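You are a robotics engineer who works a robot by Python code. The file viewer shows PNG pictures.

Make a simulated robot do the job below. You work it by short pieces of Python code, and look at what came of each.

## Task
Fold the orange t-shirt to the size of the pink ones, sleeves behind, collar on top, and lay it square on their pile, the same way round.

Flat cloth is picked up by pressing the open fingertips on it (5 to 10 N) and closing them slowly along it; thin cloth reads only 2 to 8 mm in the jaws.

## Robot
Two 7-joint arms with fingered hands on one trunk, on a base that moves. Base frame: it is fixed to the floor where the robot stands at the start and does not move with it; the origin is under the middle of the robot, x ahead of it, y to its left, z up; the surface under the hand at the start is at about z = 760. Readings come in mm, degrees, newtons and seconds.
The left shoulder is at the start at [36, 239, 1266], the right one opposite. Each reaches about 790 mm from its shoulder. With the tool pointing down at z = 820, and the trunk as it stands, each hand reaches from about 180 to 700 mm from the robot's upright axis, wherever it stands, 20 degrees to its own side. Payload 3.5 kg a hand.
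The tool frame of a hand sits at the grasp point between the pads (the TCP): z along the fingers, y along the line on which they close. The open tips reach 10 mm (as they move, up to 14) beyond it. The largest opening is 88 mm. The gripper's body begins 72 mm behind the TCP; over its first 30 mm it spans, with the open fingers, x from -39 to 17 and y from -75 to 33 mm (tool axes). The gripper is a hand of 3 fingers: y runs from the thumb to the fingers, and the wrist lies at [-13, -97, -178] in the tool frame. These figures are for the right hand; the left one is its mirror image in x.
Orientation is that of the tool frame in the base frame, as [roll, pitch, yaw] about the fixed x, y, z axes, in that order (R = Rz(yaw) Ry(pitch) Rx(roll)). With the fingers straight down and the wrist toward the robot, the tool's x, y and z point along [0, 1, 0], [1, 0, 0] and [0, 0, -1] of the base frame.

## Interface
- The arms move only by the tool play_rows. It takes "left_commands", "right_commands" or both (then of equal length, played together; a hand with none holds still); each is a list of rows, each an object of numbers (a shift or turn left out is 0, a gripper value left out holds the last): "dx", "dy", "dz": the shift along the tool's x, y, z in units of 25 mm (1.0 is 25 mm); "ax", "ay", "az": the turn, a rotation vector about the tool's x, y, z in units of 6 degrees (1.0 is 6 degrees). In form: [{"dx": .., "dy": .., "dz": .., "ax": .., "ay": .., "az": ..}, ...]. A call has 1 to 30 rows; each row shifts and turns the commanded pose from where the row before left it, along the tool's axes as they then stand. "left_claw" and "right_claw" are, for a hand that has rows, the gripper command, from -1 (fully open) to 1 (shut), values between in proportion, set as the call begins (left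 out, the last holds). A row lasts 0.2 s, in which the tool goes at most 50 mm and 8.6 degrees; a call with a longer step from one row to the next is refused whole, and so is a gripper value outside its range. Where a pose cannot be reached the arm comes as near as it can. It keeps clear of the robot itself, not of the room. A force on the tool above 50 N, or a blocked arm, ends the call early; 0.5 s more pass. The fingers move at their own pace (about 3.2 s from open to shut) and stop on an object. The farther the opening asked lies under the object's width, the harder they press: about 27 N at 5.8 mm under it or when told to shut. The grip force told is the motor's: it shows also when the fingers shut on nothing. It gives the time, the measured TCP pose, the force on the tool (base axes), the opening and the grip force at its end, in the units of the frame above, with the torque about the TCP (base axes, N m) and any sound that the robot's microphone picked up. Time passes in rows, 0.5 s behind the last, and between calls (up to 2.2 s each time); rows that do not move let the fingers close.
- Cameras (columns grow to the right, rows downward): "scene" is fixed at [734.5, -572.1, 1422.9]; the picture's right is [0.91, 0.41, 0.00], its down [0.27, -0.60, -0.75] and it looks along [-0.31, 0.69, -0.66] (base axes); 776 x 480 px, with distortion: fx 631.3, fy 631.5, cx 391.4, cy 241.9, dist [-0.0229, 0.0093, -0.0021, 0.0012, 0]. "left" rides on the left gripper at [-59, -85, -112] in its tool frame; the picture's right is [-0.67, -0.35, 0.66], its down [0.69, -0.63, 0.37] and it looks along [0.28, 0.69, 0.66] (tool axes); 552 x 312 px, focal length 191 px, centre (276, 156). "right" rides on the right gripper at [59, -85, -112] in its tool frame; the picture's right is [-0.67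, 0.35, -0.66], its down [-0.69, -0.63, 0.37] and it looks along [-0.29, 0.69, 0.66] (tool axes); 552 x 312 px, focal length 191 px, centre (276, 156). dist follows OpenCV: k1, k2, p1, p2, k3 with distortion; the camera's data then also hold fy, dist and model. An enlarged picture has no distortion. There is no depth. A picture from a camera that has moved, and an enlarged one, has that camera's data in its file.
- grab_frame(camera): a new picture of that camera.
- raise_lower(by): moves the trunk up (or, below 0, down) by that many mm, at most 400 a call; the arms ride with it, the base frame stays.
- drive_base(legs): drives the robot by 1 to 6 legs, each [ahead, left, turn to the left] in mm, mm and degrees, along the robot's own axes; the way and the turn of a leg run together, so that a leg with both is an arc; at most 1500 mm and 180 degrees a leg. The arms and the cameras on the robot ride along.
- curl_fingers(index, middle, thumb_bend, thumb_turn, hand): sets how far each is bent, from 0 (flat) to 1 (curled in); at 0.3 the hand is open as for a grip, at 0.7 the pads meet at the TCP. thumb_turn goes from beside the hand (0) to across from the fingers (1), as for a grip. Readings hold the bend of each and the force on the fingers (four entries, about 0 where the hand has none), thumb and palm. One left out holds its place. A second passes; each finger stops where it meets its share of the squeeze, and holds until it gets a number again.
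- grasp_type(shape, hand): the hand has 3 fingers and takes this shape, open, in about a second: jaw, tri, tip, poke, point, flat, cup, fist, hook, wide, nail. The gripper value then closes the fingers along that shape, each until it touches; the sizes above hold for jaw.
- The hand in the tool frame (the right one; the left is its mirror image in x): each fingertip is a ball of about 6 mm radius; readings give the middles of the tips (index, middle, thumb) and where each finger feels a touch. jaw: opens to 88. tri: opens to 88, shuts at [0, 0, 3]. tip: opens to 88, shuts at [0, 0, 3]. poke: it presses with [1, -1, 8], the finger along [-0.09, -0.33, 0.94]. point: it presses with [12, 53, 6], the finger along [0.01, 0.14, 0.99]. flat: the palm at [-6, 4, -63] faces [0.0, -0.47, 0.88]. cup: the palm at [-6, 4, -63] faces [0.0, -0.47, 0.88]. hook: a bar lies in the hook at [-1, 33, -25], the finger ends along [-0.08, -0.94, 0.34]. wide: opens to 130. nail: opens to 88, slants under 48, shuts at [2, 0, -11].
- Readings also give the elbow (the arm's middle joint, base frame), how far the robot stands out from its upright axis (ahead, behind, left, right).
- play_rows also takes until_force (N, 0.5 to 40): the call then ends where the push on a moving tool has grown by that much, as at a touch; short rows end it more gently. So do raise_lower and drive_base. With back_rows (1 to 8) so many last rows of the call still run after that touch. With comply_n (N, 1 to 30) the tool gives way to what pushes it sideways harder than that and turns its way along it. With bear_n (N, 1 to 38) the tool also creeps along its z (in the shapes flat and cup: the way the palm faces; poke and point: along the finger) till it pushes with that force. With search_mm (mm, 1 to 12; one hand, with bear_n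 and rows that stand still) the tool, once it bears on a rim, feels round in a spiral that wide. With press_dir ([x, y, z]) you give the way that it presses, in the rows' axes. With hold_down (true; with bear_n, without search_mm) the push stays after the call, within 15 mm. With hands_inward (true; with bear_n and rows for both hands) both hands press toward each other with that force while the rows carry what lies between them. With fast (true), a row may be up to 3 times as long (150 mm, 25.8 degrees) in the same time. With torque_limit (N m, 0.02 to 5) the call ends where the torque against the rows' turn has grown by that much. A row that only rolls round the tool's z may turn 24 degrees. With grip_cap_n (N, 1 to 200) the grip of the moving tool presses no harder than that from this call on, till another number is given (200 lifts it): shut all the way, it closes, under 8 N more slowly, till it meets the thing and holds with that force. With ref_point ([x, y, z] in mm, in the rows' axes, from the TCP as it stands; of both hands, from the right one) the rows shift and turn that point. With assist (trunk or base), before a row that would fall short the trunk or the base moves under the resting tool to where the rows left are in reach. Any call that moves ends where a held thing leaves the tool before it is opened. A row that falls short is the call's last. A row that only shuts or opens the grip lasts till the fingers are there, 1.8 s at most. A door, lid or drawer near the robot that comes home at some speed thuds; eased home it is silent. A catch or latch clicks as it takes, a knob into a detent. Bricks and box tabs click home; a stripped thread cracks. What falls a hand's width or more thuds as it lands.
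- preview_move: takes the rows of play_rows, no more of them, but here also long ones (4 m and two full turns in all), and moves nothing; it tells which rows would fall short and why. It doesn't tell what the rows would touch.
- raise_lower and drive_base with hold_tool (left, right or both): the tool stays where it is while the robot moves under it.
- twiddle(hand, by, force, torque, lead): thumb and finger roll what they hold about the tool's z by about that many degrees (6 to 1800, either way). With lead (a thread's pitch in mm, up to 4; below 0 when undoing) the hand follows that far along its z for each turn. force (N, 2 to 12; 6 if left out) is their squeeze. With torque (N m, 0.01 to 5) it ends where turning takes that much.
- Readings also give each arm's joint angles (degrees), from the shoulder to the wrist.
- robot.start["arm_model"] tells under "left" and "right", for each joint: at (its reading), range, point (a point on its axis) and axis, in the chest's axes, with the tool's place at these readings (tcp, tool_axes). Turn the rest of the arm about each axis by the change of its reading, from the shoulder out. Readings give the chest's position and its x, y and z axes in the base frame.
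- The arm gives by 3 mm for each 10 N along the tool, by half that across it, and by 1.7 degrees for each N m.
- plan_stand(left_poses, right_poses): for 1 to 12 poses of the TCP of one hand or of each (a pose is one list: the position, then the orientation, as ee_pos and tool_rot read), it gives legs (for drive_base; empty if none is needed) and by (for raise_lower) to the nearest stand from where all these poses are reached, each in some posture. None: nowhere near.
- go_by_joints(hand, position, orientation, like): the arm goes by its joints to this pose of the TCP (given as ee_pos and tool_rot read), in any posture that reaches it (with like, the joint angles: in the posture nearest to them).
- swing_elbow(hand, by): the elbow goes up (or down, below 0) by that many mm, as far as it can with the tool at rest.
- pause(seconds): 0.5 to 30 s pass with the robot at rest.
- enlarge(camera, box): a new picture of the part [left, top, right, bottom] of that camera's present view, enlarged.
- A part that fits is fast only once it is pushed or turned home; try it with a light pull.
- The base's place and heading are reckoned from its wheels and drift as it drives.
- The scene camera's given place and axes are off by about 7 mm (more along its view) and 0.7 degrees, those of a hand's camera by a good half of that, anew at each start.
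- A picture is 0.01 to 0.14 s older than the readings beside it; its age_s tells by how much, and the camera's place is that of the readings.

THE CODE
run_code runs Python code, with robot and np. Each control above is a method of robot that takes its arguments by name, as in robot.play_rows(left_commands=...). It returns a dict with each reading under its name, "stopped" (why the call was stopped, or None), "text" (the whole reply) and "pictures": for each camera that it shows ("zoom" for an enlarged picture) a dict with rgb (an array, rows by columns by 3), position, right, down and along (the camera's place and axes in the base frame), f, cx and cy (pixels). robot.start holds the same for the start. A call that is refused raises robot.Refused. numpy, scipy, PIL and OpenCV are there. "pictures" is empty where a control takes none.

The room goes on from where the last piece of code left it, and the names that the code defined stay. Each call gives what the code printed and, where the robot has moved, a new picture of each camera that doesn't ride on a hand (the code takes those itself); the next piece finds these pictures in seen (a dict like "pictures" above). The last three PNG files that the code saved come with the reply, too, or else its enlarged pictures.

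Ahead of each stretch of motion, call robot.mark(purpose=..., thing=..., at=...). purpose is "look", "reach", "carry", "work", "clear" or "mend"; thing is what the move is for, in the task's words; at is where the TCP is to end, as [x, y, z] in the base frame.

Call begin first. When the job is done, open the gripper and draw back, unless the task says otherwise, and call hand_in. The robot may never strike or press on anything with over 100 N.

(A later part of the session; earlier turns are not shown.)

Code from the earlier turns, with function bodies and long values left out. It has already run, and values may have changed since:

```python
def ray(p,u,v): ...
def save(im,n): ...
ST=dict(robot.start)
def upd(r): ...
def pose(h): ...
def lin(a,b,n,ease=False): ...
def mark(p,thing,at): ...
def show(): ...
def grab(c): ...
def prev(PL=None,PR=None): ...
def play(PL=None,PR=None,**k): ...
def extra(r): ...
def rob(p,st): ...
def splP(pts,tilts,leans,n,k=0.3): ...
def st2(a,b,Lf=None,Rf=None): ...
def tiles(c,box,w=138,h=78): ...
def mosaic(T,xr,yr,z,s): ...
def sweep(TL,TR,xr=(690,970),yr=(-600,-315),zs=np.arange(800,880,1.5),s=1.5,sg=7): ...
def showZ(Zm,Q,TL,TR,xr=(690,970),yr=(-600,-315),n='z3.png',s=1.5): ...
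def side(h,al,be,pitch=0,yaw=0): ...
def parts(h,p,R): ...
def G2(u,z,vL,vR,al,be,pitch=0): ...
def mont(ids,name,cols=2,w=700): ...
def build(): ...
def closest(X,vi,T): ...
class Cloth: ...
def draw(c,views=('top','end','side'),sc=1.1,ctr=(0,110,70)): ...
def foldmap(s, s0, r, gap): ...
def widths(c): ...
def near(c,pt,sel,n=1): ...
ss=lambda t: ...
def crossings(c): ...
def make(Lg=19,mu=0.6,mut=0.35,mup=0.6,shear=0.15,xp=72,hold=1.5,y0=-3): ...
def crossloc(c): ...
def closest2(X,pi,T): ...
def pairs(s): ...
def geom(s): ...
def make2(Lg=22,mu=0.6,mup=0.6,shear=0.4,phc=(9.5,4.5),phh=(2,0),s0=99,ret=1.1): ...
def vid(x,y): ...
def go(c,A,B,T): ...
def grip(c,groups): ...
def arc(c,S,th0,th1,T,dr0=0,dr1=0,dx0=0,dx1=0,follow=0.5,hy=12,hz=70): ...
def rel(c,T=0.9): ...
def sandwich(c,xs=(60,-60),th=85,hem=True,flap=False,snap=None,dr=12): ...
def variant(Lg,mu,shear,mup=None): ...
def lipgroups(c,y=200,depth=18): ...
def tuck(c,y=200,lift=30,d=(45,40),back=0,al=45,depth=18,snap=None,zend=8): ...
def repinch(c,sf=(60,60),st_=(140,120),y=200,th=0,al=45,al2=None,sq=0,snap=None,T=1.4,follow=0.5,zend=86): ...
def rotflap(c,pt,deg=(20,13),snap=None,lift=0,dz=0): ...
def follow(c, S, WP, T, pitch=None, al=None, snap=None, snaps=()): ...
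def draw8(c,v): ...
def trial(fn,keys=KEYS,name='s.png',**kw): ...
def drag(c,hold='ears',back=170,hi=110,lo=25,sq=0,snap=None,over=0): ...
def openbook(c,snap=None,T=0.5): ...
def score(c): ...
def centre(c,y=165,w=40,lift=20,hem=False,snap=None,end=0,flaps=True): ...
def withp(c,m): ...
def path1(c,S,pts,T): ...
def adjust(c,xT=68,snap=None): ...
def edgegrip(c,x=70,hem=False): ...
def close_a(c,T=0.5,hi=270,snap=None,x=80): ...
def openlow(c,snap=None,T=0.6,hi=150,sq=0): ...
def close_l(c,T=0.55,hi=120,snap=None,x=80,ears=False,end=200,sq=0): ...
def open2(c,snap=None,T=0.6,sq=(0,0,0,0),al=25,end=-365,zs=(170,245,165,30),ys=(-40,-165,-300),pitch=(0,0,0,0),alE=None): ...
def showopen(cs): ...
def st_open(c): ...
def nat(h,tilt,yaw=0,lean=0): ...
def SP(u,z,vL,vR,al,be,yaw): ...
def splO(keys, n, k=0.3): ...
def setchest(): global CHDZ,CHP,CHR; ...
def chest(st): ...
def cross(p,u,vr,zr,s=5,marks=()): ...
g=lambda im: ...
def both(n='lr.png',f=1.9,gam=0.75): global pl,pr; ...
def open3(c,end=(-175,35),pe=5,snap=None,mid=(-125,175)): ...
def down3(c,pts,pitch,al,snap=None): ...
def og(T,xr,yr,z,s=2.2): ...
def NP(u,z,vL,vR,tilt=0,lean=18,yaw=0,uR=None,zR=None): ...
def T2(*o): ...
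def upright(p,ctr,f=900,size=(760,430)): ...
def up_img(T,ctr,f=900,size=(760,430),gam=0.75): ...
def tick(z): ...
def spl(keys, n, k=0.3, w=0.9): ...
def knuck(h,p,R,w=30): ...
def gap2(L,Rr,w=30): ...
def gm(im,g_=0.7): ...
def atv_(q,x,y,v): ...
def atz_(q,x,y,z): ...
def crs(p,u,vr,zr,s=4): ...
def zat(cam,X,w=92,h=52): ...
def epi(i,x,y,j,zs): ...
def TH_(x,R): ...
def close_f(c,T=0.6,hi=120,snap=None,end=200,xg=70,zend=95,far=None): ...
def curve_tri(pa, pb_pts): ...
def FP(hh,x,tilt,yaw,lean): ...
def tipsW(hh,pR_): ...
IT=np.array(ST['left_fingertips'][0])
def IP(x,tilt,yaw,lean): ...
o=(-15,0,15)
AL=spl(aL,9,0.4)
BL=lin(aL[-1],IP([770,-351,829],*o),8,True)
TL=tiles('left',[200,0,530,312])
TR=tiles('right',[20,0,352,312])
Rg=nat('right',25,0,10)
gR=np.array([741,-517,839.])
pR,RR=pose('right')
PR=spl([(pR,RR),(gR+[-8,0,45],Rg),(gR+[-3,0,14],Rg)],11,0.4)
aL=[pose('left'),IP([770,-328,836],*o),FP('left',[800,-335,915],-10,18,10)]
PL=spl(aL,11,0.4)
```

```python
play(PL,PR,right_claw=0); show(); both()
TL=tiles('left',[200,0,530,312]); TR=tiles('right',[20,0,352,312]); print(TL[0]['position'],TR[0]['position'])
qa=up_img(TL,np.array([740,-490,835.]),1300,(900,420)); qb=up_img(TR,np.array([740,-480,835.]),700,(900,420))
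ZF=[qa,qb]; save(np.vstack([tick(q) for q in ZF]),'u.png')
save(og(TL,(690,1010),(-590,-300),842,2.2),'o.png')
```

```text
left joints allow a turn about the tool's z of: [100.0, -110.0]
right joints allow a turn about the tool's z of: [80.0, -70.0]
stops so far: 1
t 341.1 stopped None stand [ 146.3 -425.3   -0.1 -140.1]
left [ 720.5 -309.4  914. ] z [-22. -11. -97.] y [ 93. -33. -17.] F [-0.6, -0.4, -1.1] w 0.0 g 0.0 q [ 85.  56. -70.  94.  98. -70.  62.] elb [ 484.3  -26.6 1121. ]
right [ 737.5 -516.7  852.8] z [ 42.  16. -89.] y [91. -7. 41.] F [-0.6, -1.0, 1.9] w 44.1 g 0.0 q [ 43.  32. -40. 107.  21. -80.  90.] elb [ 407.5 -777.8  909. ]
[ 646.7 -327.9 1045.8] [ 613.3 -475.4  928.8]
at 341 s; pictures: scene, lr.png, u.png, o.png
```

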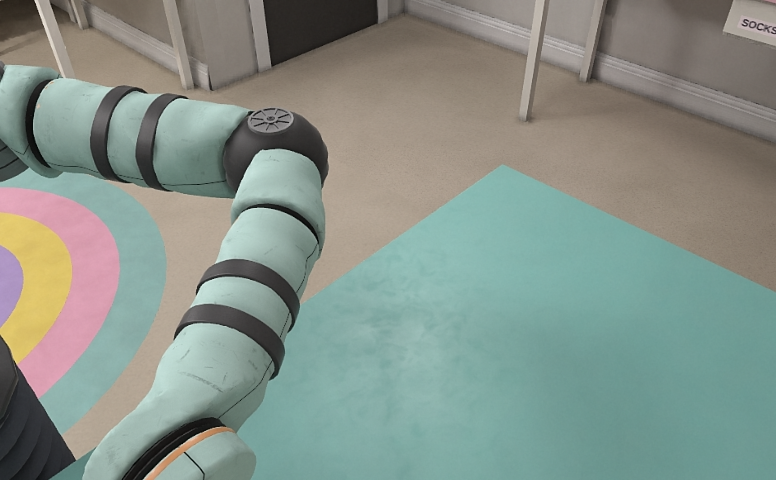

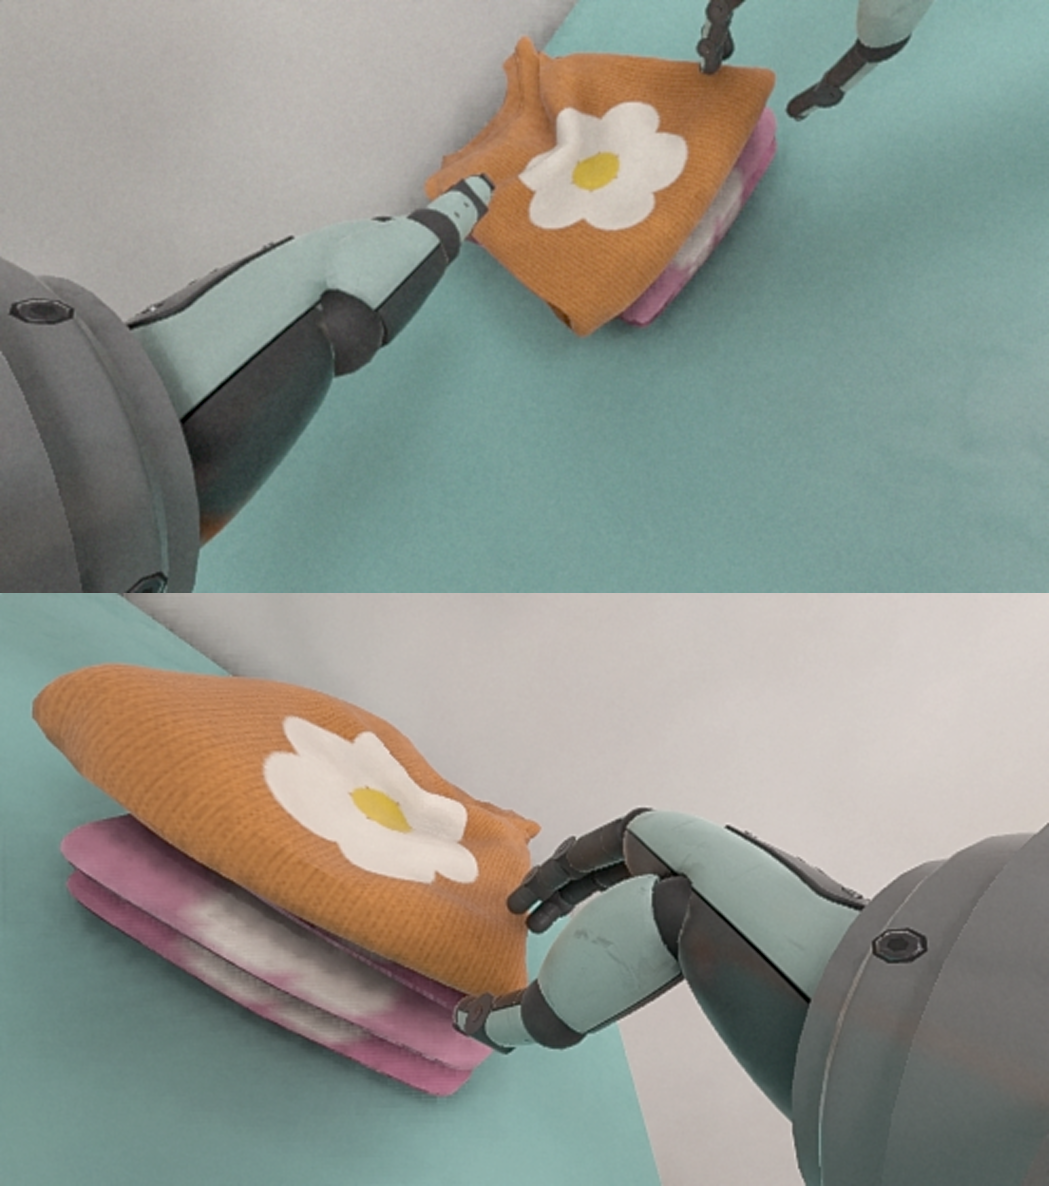

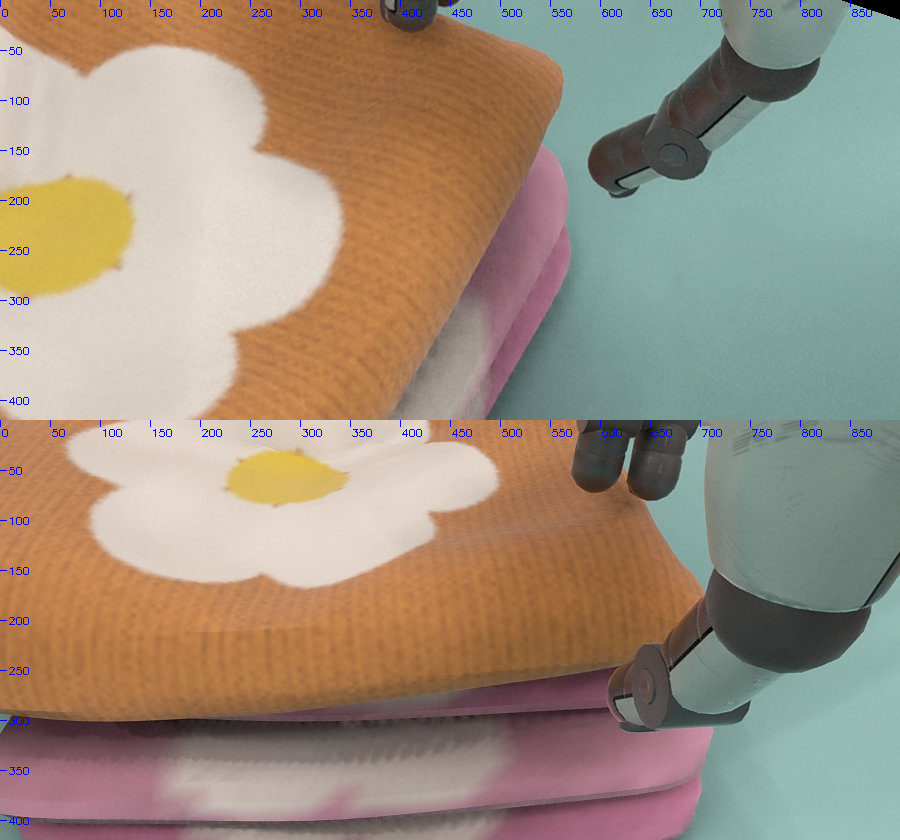

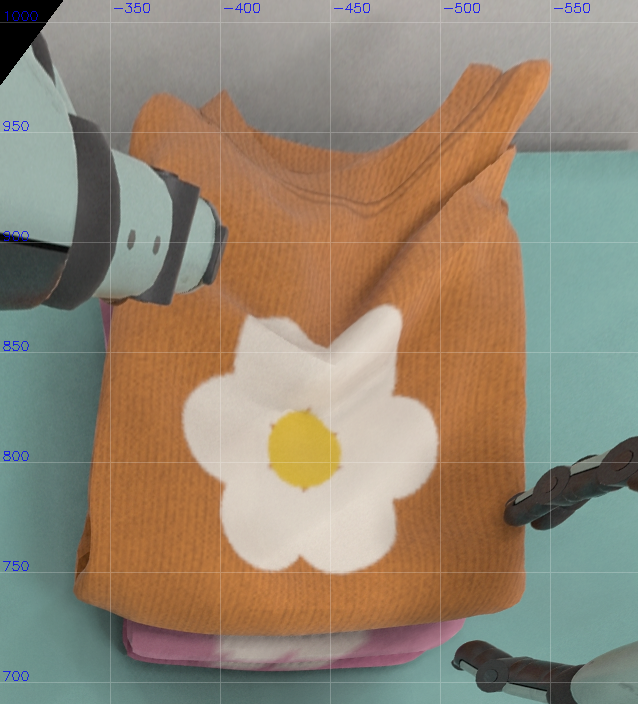

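```python
def line(q,x,y,us=(720,730,740,750)):
    d=ray(q,x,y); return [(q['position']+d*(u-q['position'][0])/d[0]).round(0).tolist() for u in us]
print('orange underside R',line(qb,600,248)); print('pink2 top edge R',line(qb,600,288)); print('pink2 bottom R',line(qb,600,388))
print('orange front L',line(qa,535,158),line(qa,505,210))
print('orange corner L',line(qa,562,80)); print('pink2 front L',line(qa,562,230))
print([(pose('right')[0]+pose('right')[1]@np.array(t)).round(0) for t in ST['right_fingertips']])
```

```text
orange underside R [[720.0, -509.0, 840.0], [730.0, -512.0, 831.0], [740.0, -516.0, 823.0], [750.0, -519.0, 814.0]]
pink2 top edge R [[720.0, -511.0, 829.0], [730.0, -514.0, 819.0], [740.0, -517.0, 810.0], [750.0, -521.0, 801.0]]
pink2 bottom R [[720.0, -515.0, 796.0], [730.0, -518.0, 784.0], [740.0, -522.0, 772.0], [750.0, -526.0, 759.0]]
orange front L [[720.0, -488.0, 863.0], [730.0, -510.0, 838.0], [740.0, -532.0, 813.0], [750.0, -554.0, 788.0]] [[720.0, -476.0, 860.0], [730.0, -497.0, 834.0], [740.0, -517.0, 809.0], [750.0, -537.0, 783.0]]
orange corner L [[720.0, -498.0, 876.0], [730.0, -522.0, 852.0], [740.0, -545.0, 829.0], [750.0, -568.0, 806.0]]
pink2 front L [[720.0, -506.0, 824.0], [730.0, -530.0, 794.0], [740.0, -554.0, 764.0], [750.0, -579.0, 733.0]]
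[array([ 765., -514.,  863.]), array([ 765., -527.,  860.]), array([ 711., -514.,  839.])]
at 341 s; pictures: none, as the robot has not moved
```

```python
gR=np.array([739,-517,840.]); mark('mend','orange t-shirt',gR)
play(None,lin(pose('right'),(gR,Rg),3,True))
r=extra(upd(robot.play_rows(right_commands=[{}]*9,right_claw=1))); show(); print(ST['right_fingertips']); both()
```

```text
right joints allow a turn about the tool's z of: [80.0, -330.0]
stops so far: 1
right joints allow a turn about the tool's z of: [80.0, -330.0]
stops so far: 1
t 347.0 stopped None stand [ 146.3 -425.3   -0.1 -139.7]
left [ 720.5 -309.4  914. ] z [-22. -11. -97.] y [ 93. -33. -17.] F [-0.6, -0.5, -0.9] w 0.0 g 0.1 q [ 85.  56. -70.  93.  98. -70.  62.] elb [ 484.3  -26.6 1121. ]
right [ 739.5 -517.1  839.5] z [ 43.  16. -89.] y [90. -7. 42.] F [-1.2, -1.2, 2.3] w 0.0 g 26.8 q [ 43.  32. -42. 105.  17. -77.  91.] elb [ 404.7 -778.8  908. ]
[[6.4, 1.0, 3.5], [-9.3, 1.8, 3.4], [-1.1, -6.7, 3.0]]
at 347 s; pictures: scene, lr.png
```

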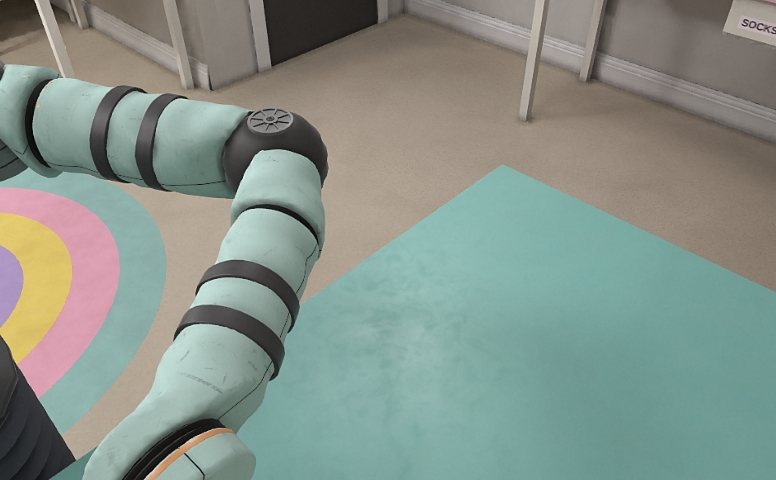

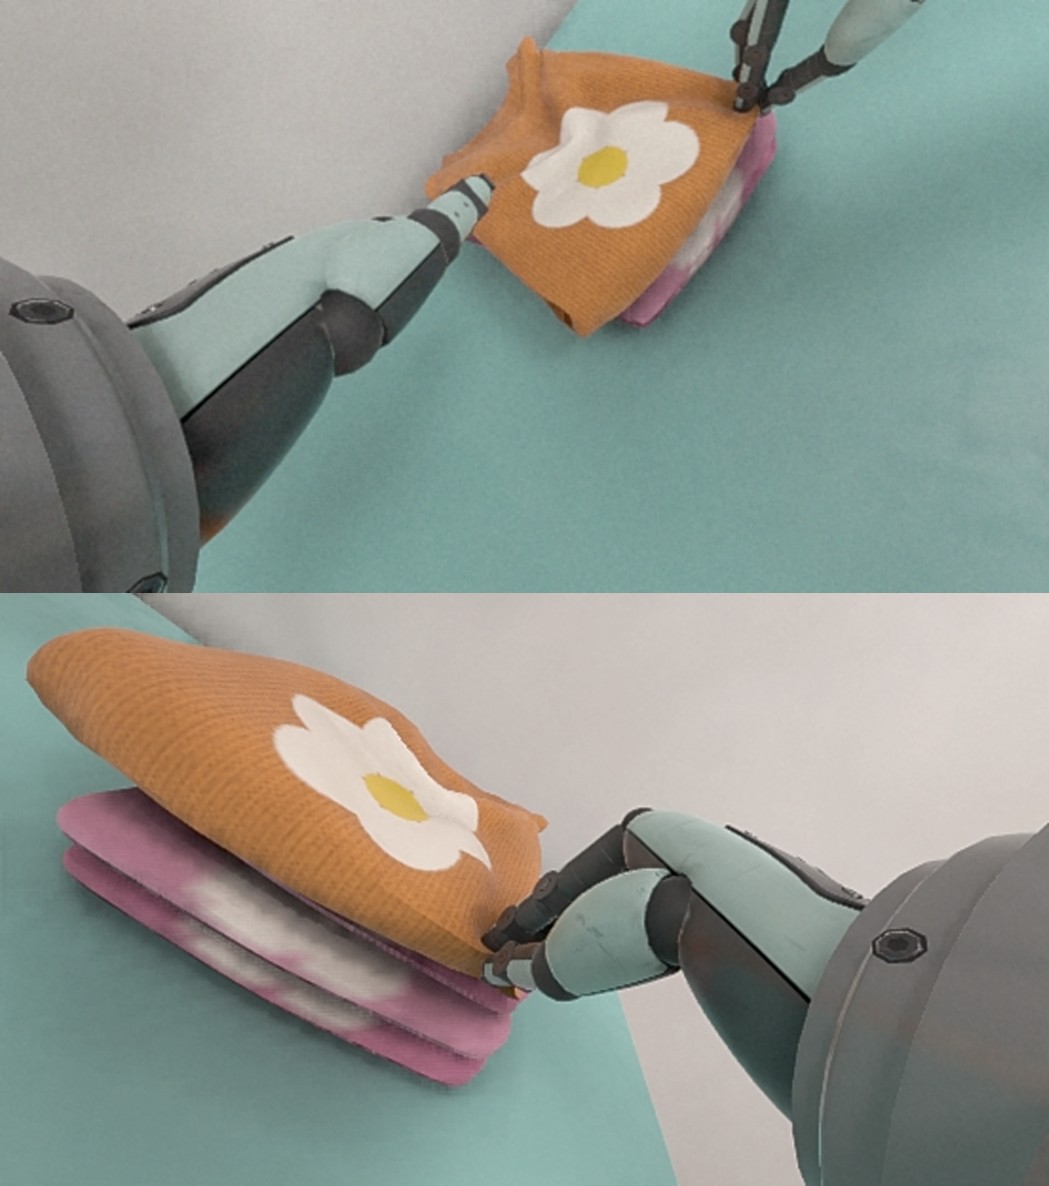

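```python
pR,RR=pose('right'); E=pR+[-4,-21,3]
mark('mend','orange t-shirt',E)
play(None,spl([(pR,RR),(pR+[-2,-7,6],RR),(E,RR)],7,0.5)); show(); both()
TL=tiles('left',[200,0,450,200]); save(og(TL,(690,1010),(-590,-300),842,2.2),'o.png')
```

```text
right joints allow a turn about the tool's z of: [80.0, -330.0]
stops so far: 1
t 348.8 stopped None stand [ 146.3 -425.3   -0.1 -139.7]
left [ 720.6 -309.4  914. ] z [-22. -11. -97.] y [ 93. -33. -17.] F [-0.7, -0.6, -0.9] w 0.0 g 0.2 q [ 85.  56. -70.  93.  98. -70.  62.] elb [ 484.3  -26.6 1121. ]
right [ 735.7 -538.2  842.6] z [ 43.  16. -89.] y [90. -7. 42.] F [-0.2, -0.4, 0.8] w 0.0 g 27.0 q [ 41.  35. -40. 108.  19. -76.  90.] elb [ 396.1 -796.7  911. ]
at 349 s; pictures: scene, lr.png, o.png
```

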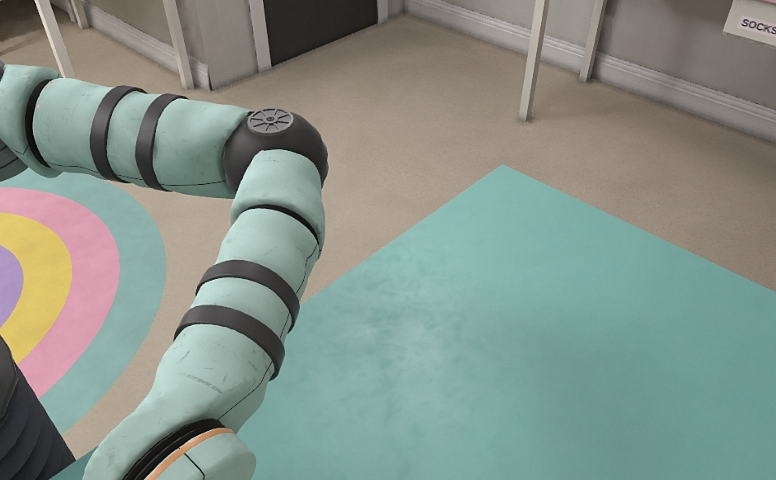

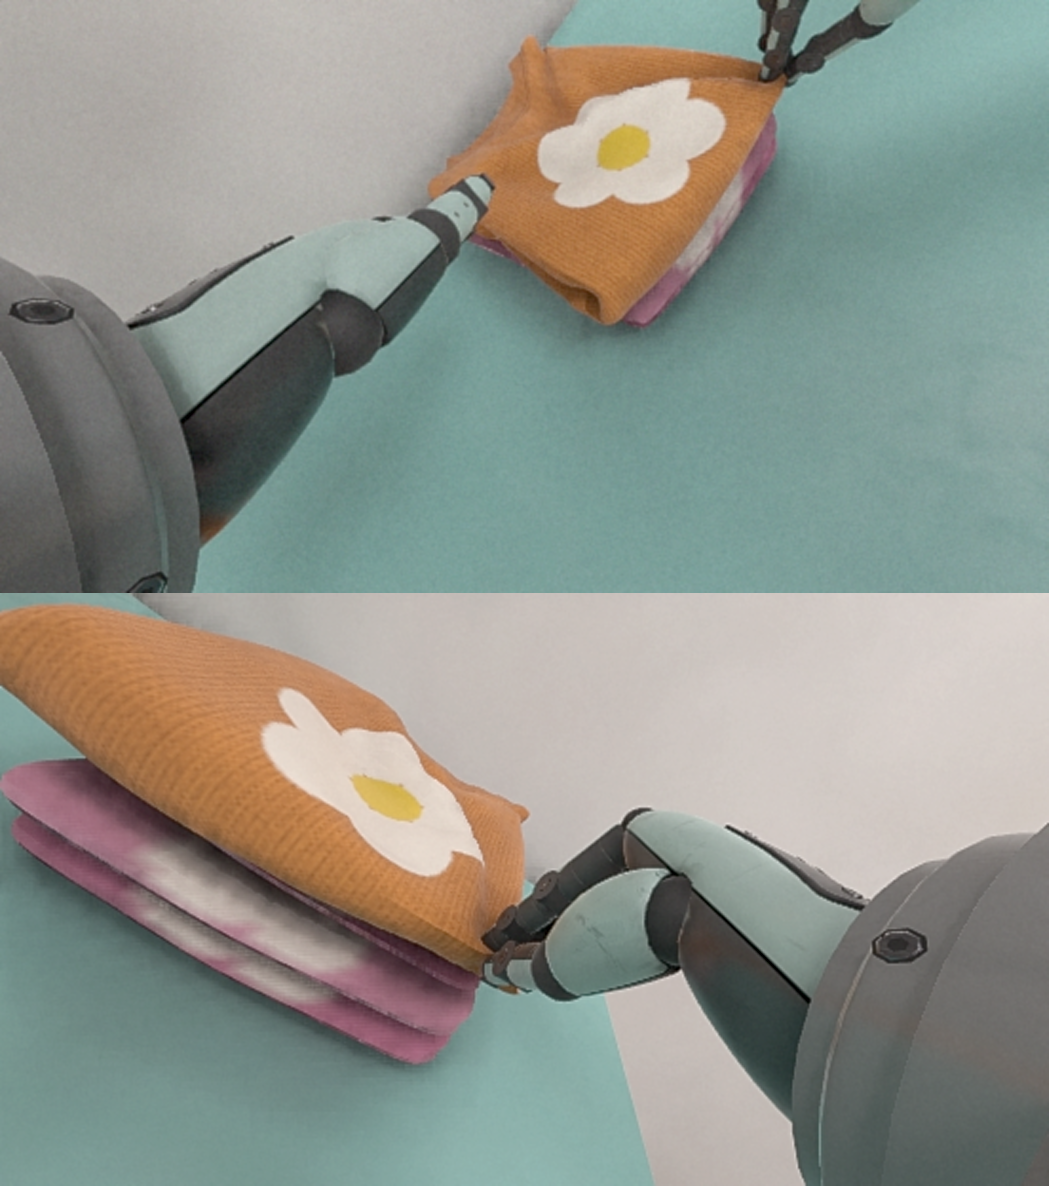

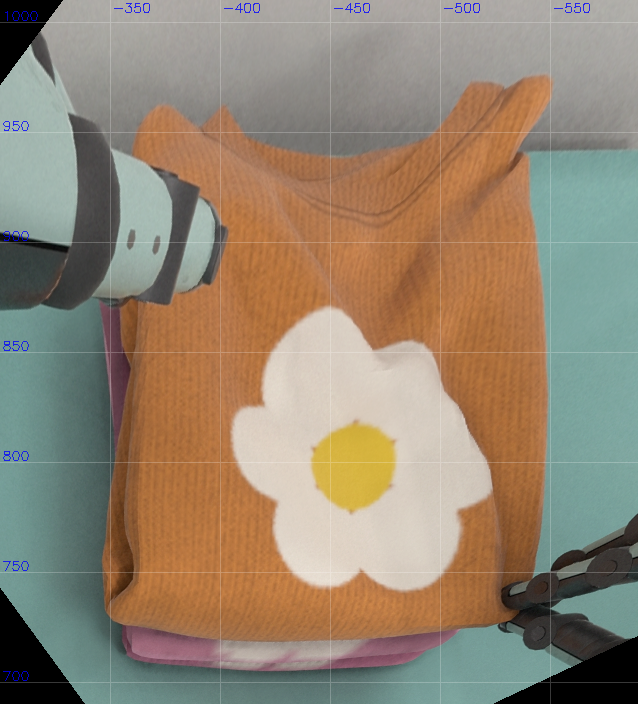

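```python
pR,RR=pose('right'); E=pR+[1,-5,-3]
mark('mend','orange t-shirt',E); play(None,lin((pR,RR),(E,RR),3,True))
pR,RR=pose('right'); pL,RL=pose('left')
FR=(np.array([715,-560,965.]),nat('right',0,12,10)); FL=(np.array([715,-335,965.]),nat('left',0,12,10))
PR=[(pR,RR)]*7+spl([(pR,RR),(pR+[-14,-3,32],RR),FR],11,0.4); PL=[(pL,RL)]*7+spl([(pL,RL),FL],11,0.4)
pv=prev(PL,PR)
if 'every row' in pv['text']:
    mark('clear','orange t-shirt',FR[0]); play(PL,PR,right_claw=0); show(); both()
    TL=tiles('left',[200,0,530,312]); TR=tiles('right',[20,0,352,312]); print(TL[0]['position'],TR[0]['position'])
    save(np.hstack([og(TL,(690,1010),(-590,-300),842,2.2),og(TR,(690,1010),(-590,-300),842,2.2)]),'o.png')
```

```text
right joints allow a turn about the tool's z of: [80.0, -330.0]
stops so far: 1
{'left_commands': (np.float64(6.3), np.float64(1.4)), 'right_commands': (np.float64(14.6), np.float64(4.0))}
every row is in reach
left joints allow a turn about the tool's z of: [120.0, -100.0]
right joints allow a turn about the tool's z of: [70.0, -120.0]
stops so far: 1
t 354.9 stopped None stand [ 146.3 -425.3   -0.1 -140.6]
left [ 715.1 -334.4  964.7] z [ -4. -17. -98.] y [ 98. -21.   0.] F [0.5, -0.2, -1.4] w 0.0 g 0.1 q [ 89.  58. -70. 105.  85. -72.  84.] elb [ 481.7  -22.2 1143. ]
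right [ 714.3 -560.1  965.1] z [ -4.  17. -99.] y [98. 20. -0.] F [0.2, -1.6, -1.2] w 44.1 g 0.0 q [  61.   47.  -30.  106.   85. -101.   76.] elb [ 460.4 -822.8 1018. ]
[ 622.6 -358.2 1083.3] [ 624.7 -544.1 1086.5]
at 355 s; pictures: scene, lr.png, o.png
```

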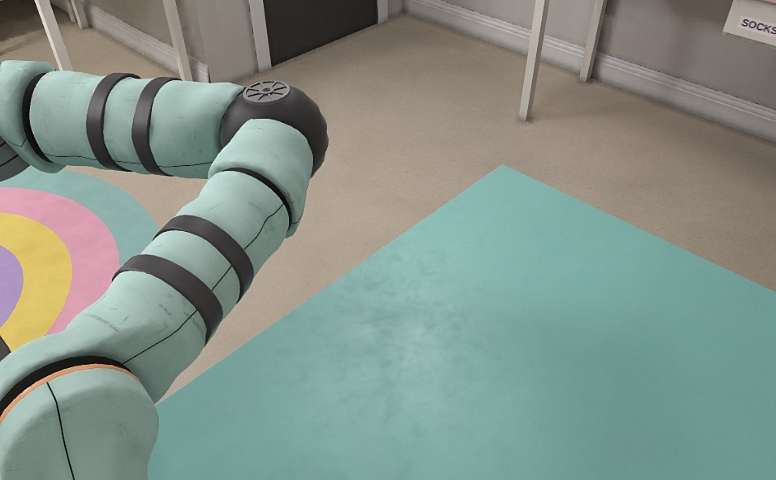

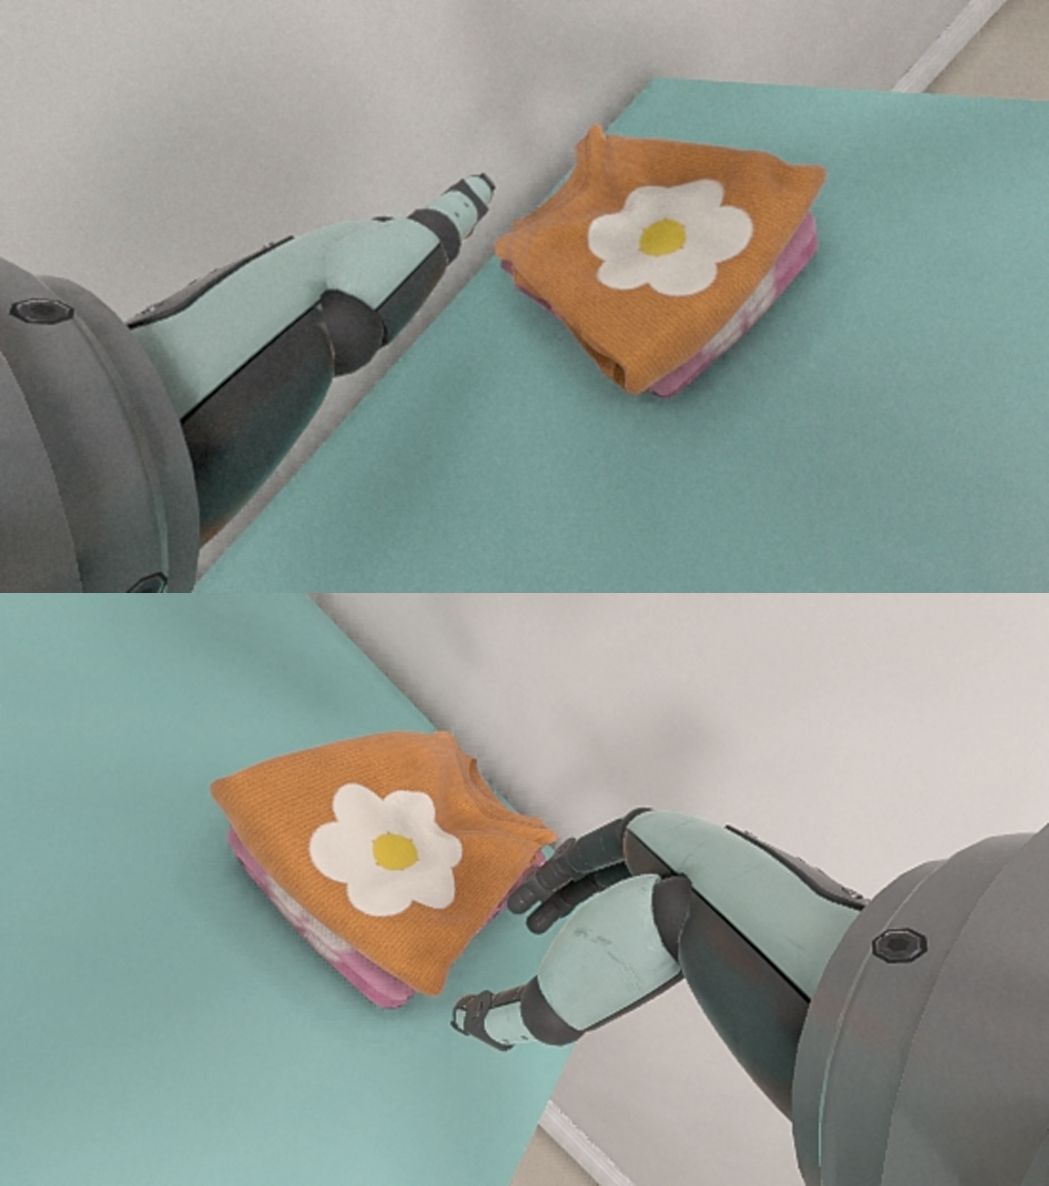

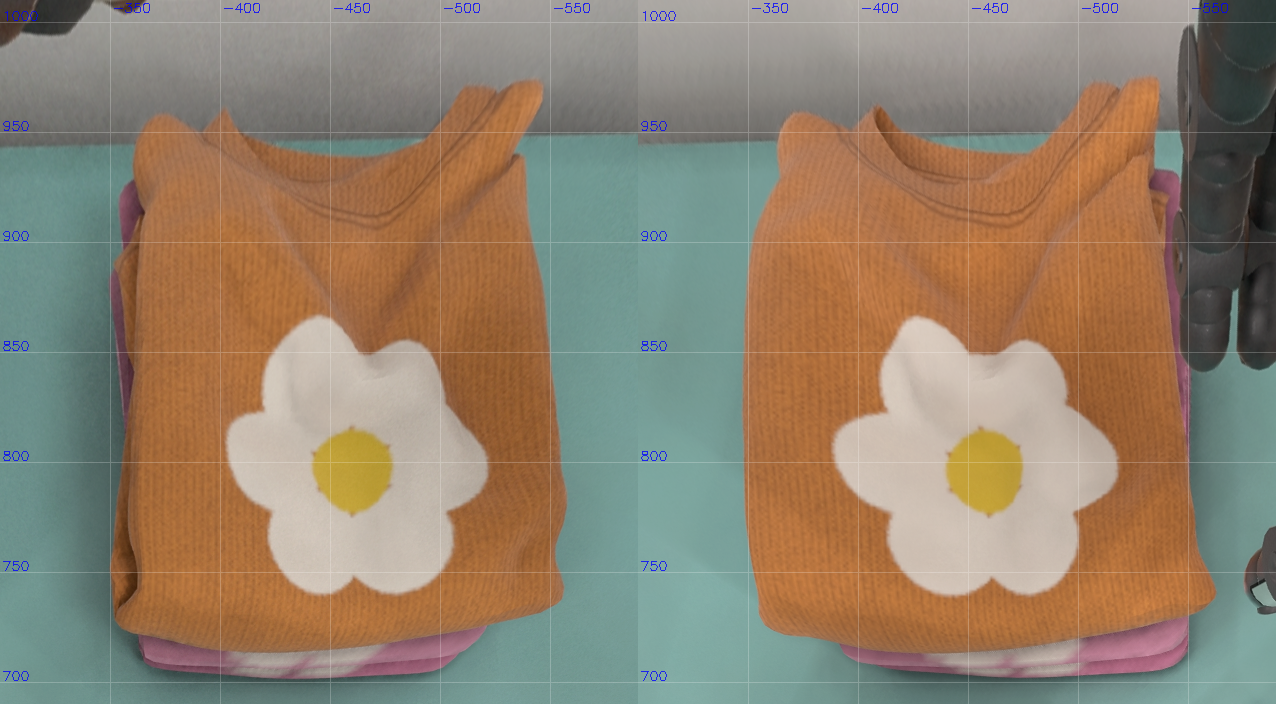

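```python
pR,RR=pose('right'); pL,RL=pose('left')
FR=(np.array([610,-585,985.]),nat('right',-3,12,10)); FL=(np.array([610,-310,985.]),nat('left',-3,12,10))
PR=spl([(pR,RR),FR],7,0.5); PL=spl([(pL,RL),FL],7,0.5); pv=prev(PL,PR)
if 'every row' in pv['text']:
    mark('clear','orange t-shirt',FR[0]); play(PL,PR,left_claw=-1,right_claw=-1); show()
TLa,TRa=TL,TR
both(); TL=tiles('left',[220,0,480,230]); TR=tiles('right',[80,0,340,230])
qa=up_img(TL,np.array([835,-452,825.]),1300,(700,520)); qb=up_img(TR,np.array([835,-452,825.]),1300,(700,520))
qc=up_img(TLa,np.array([835,-452,825.]),950,(700,520)); qd=up_img(TRa,np.array([835,-452,825.]),950,(700,520))
ZF=[qa,qb,qc,qd]; save(np.vstack([np.hstack([tick(qa),tick(qb)]),np.hstack([tick(qc),tick(qd)])]),'u.png')
```

```text
{'left_commands': (np.float64(19.5), np.float64(0.5)), 'right_commands': (np.float64(19.4), np.float64(0.5))}
every row is in reach
left joints allow a turn about the tool's z of: [120.0, -100.0]
right joints allow a turn about the tool's z of: [60.0, -110.0]
stops so far: 1
t 356.7 stopped None stand [ 146.3 -425.3   -0.1 -140.5]
left [ 609.2 -311.1  985.2] z [ -8. -16. -98.] y [ 98. -22.  -5.] F [-0.6, 0.3, -0.9] w 0.0 g 0.0 q [ 92.  71. -70. 129.  90. -78.  98.] elb [ 440.2   23.5 1177. ]
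right [ 610.1 -584.9  984. ] z [ -8.  16. -98.] y [97. 22. -5.] F [2.3, -2.5, 0.5] w 81.1 g 0.1 q [  57.   62.  -28.  128.   98. -105.   91.] elb [ 417.5 -884.5 1049. ]
at 359 s; pictures: scene, lr.png, u.png
```

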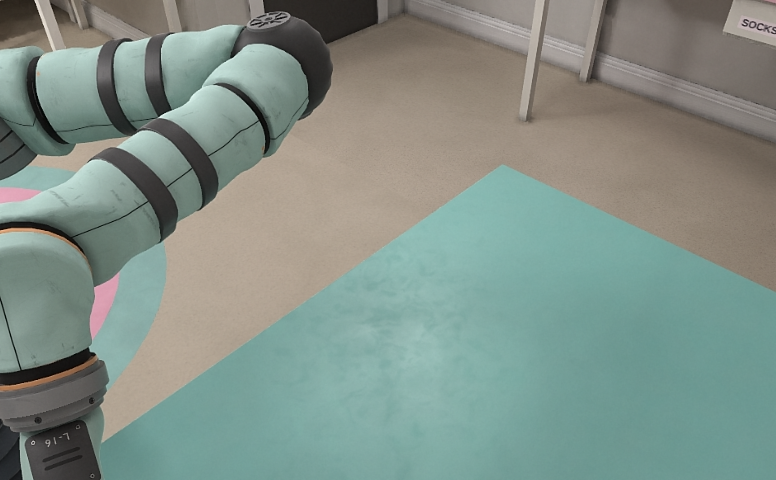

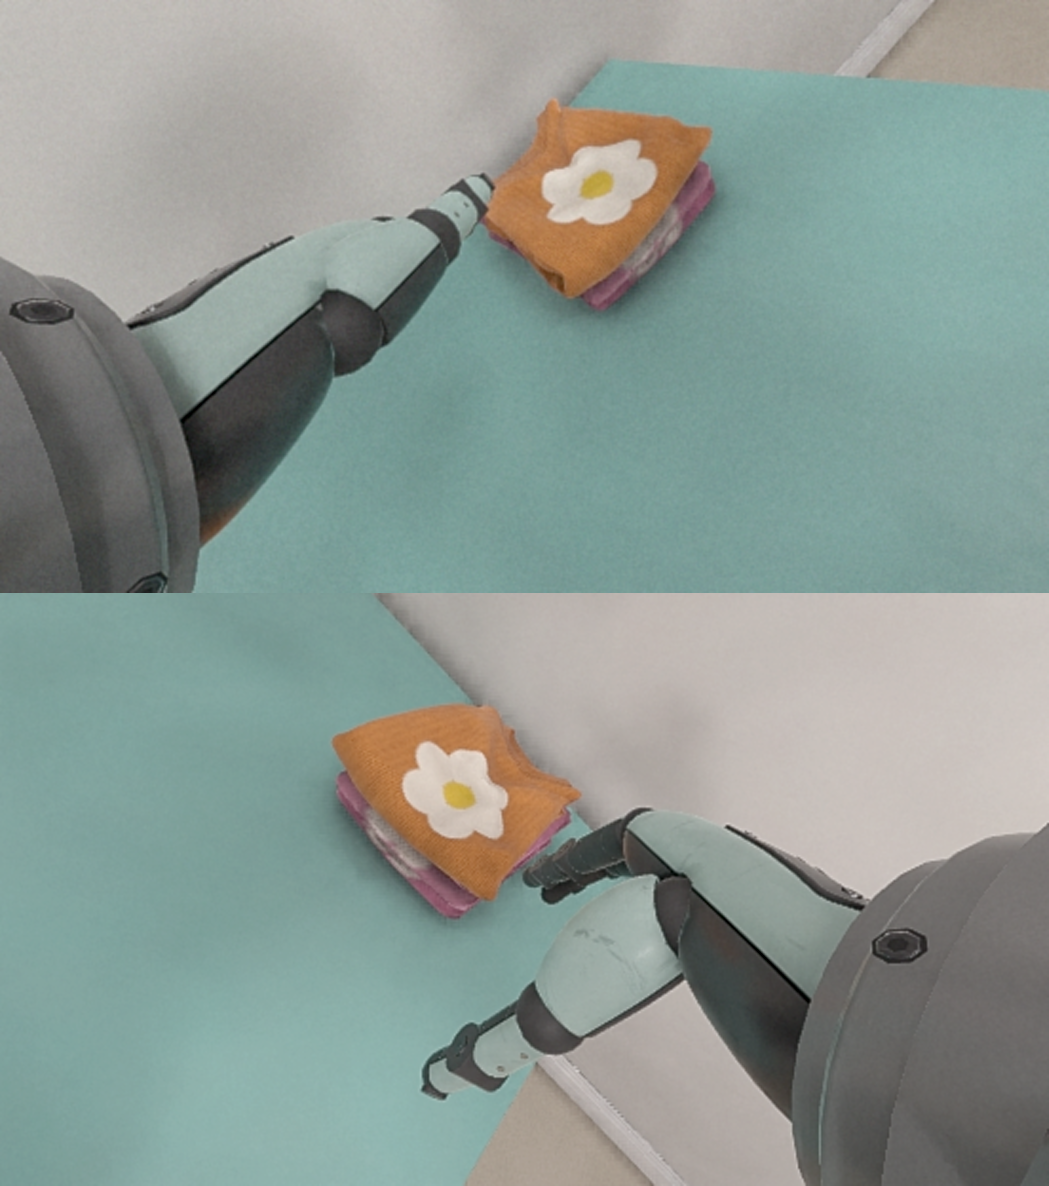

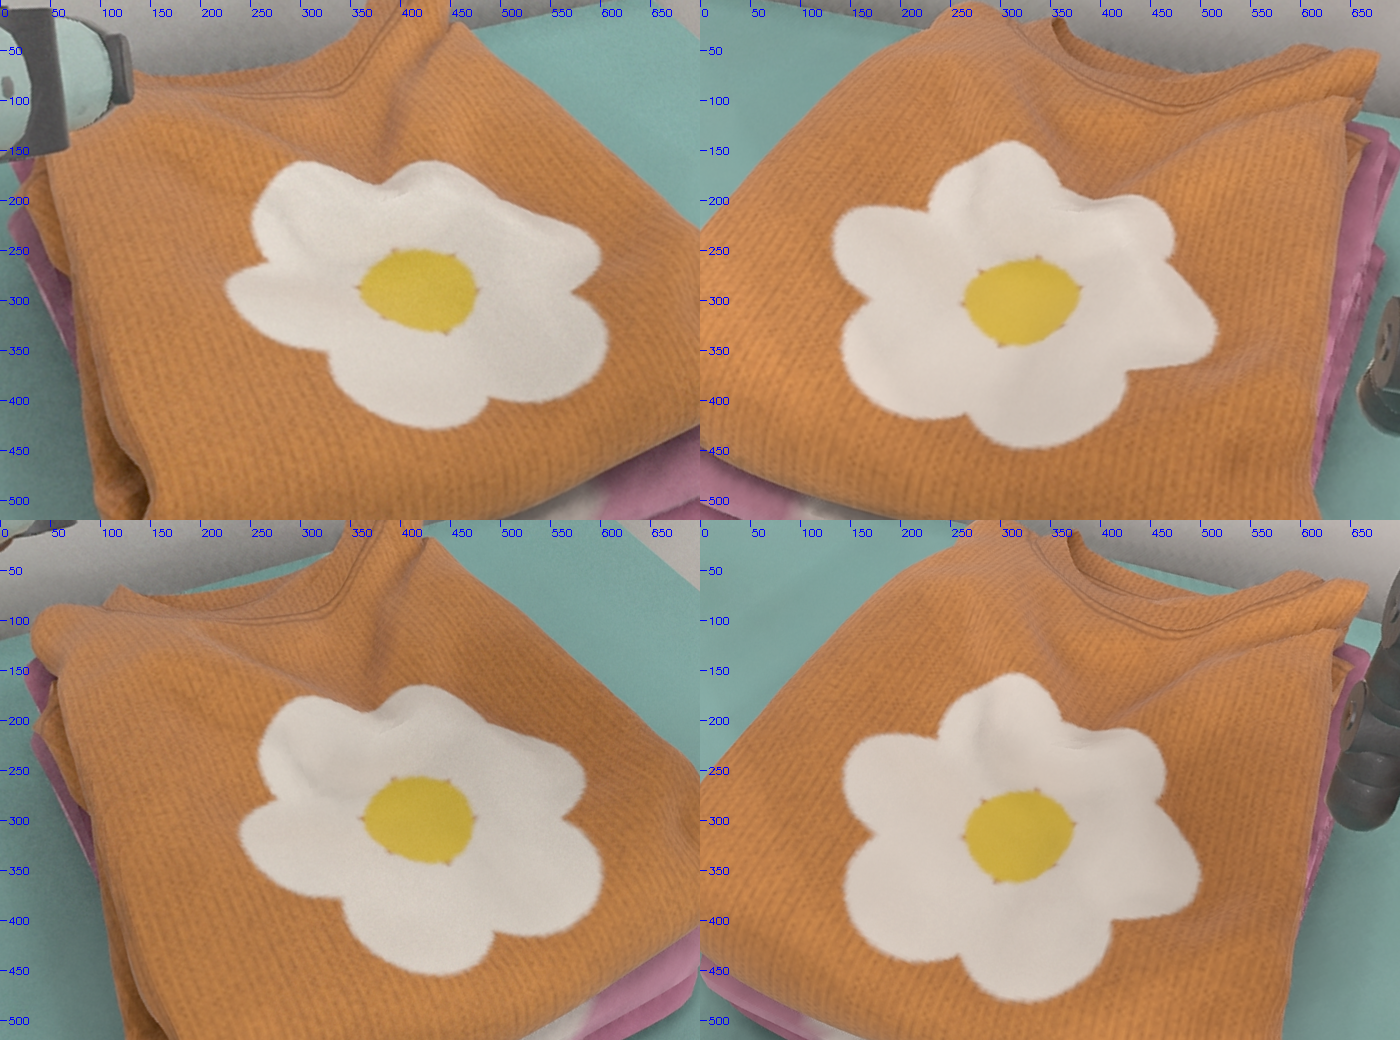

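```python
p0=grab('right'); r=upd(robot.pause(seconds=4)); p1=grab('right')
om=lambda p:(p['rgb'][...,0].astype(int)-p['rgb'][...,2]>60)
print('outline pixels changed',(om(p0)^om(p1)).sum(),'of',om(p0).sum())
TL=tiles('left',[230,30,400,180]); TR=tiles('right',[150,40,330,190])
qa=up_img(TL,np.array([825,-452,820.]),900,(700,520)); qb=up_img(TR,np.array([825,-452,820.]),900,(700,520))
ZF=[qa,qb]; save(np.hstack([tick(qa),tick(qb)]),'u.png')
# outline by carving the four last views at the shirt's heights
xs,ys=np.meshgrid(np.arange(690,1000,1.5),np.arange(-590,-320,1.5),indexing='ij'); foot=np.zeros(xs.shape,bool)
def msk(T,z):
    im=mosaic(T,(690,1000),(-590,-320),z,1/1.5).astype(int); R_,G_,B_=im[...,0],im[...,1],im[...,2]
    m=((R_-B_>45)&(G_>B_))|((R_>170)&(G_>160)&(B_>150)&(R_-B_>8)); 
    from scipy.ndimage import binary_fill_holes,binary_opening
    return binary_opening(binary_fill_holes(m),iterations=2)
M=None
for z_ in range(828,856,4):
    m=msk(TLa,z_)&msk(TRa,z_); M=m if M is None else M|m
pts=np.argwhere(M); U=1000-pts[:,0]*1.5; V=-320-pts[:,1]*1.5
print('u',U.min(),U.max(),'v',V.min(),V.max(),'centre',U.mean().round(),V.mean().round())
for u in(740,780,820,860,900,930): k=abs(U-u)<2; print(u,V[k].max(),V[k].min(),round(np.ptp(V[k])))
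```

```text
outline pixels changed 48 of 5830
u 710.5 991.0 v -563.0 -350.0 centre 840.0 -451.0
740 -351.5 -558.5 207
780 -353.0 -552.5 200
820 -357.5 -549.5 192
860 -357.5 -543.5 186
900 -353.0 -539.0 186
930 -362.0 -540.5 178
at 366 s; pictures: scene, u.png
```

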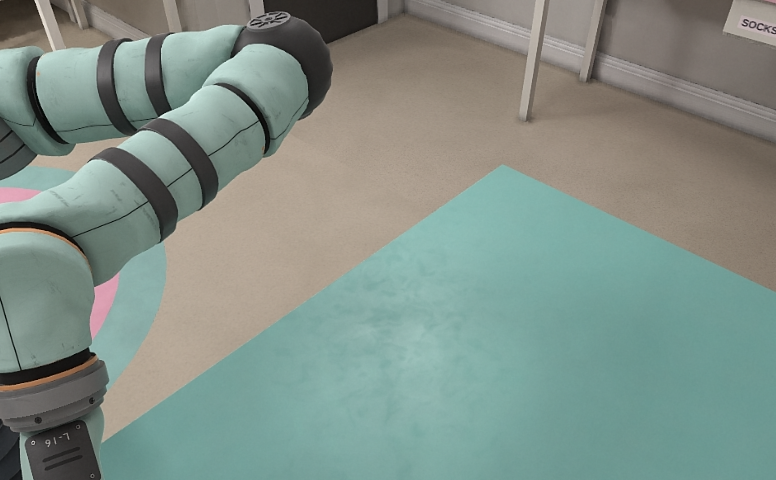

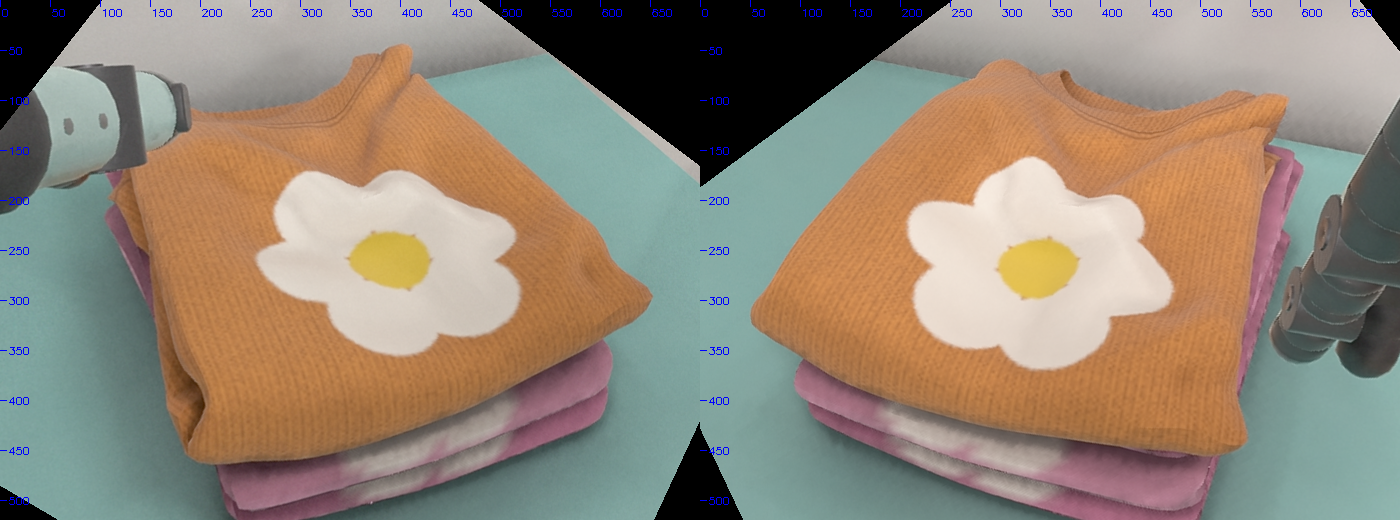

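Request:
hand_in()

```text
Handed in.
```

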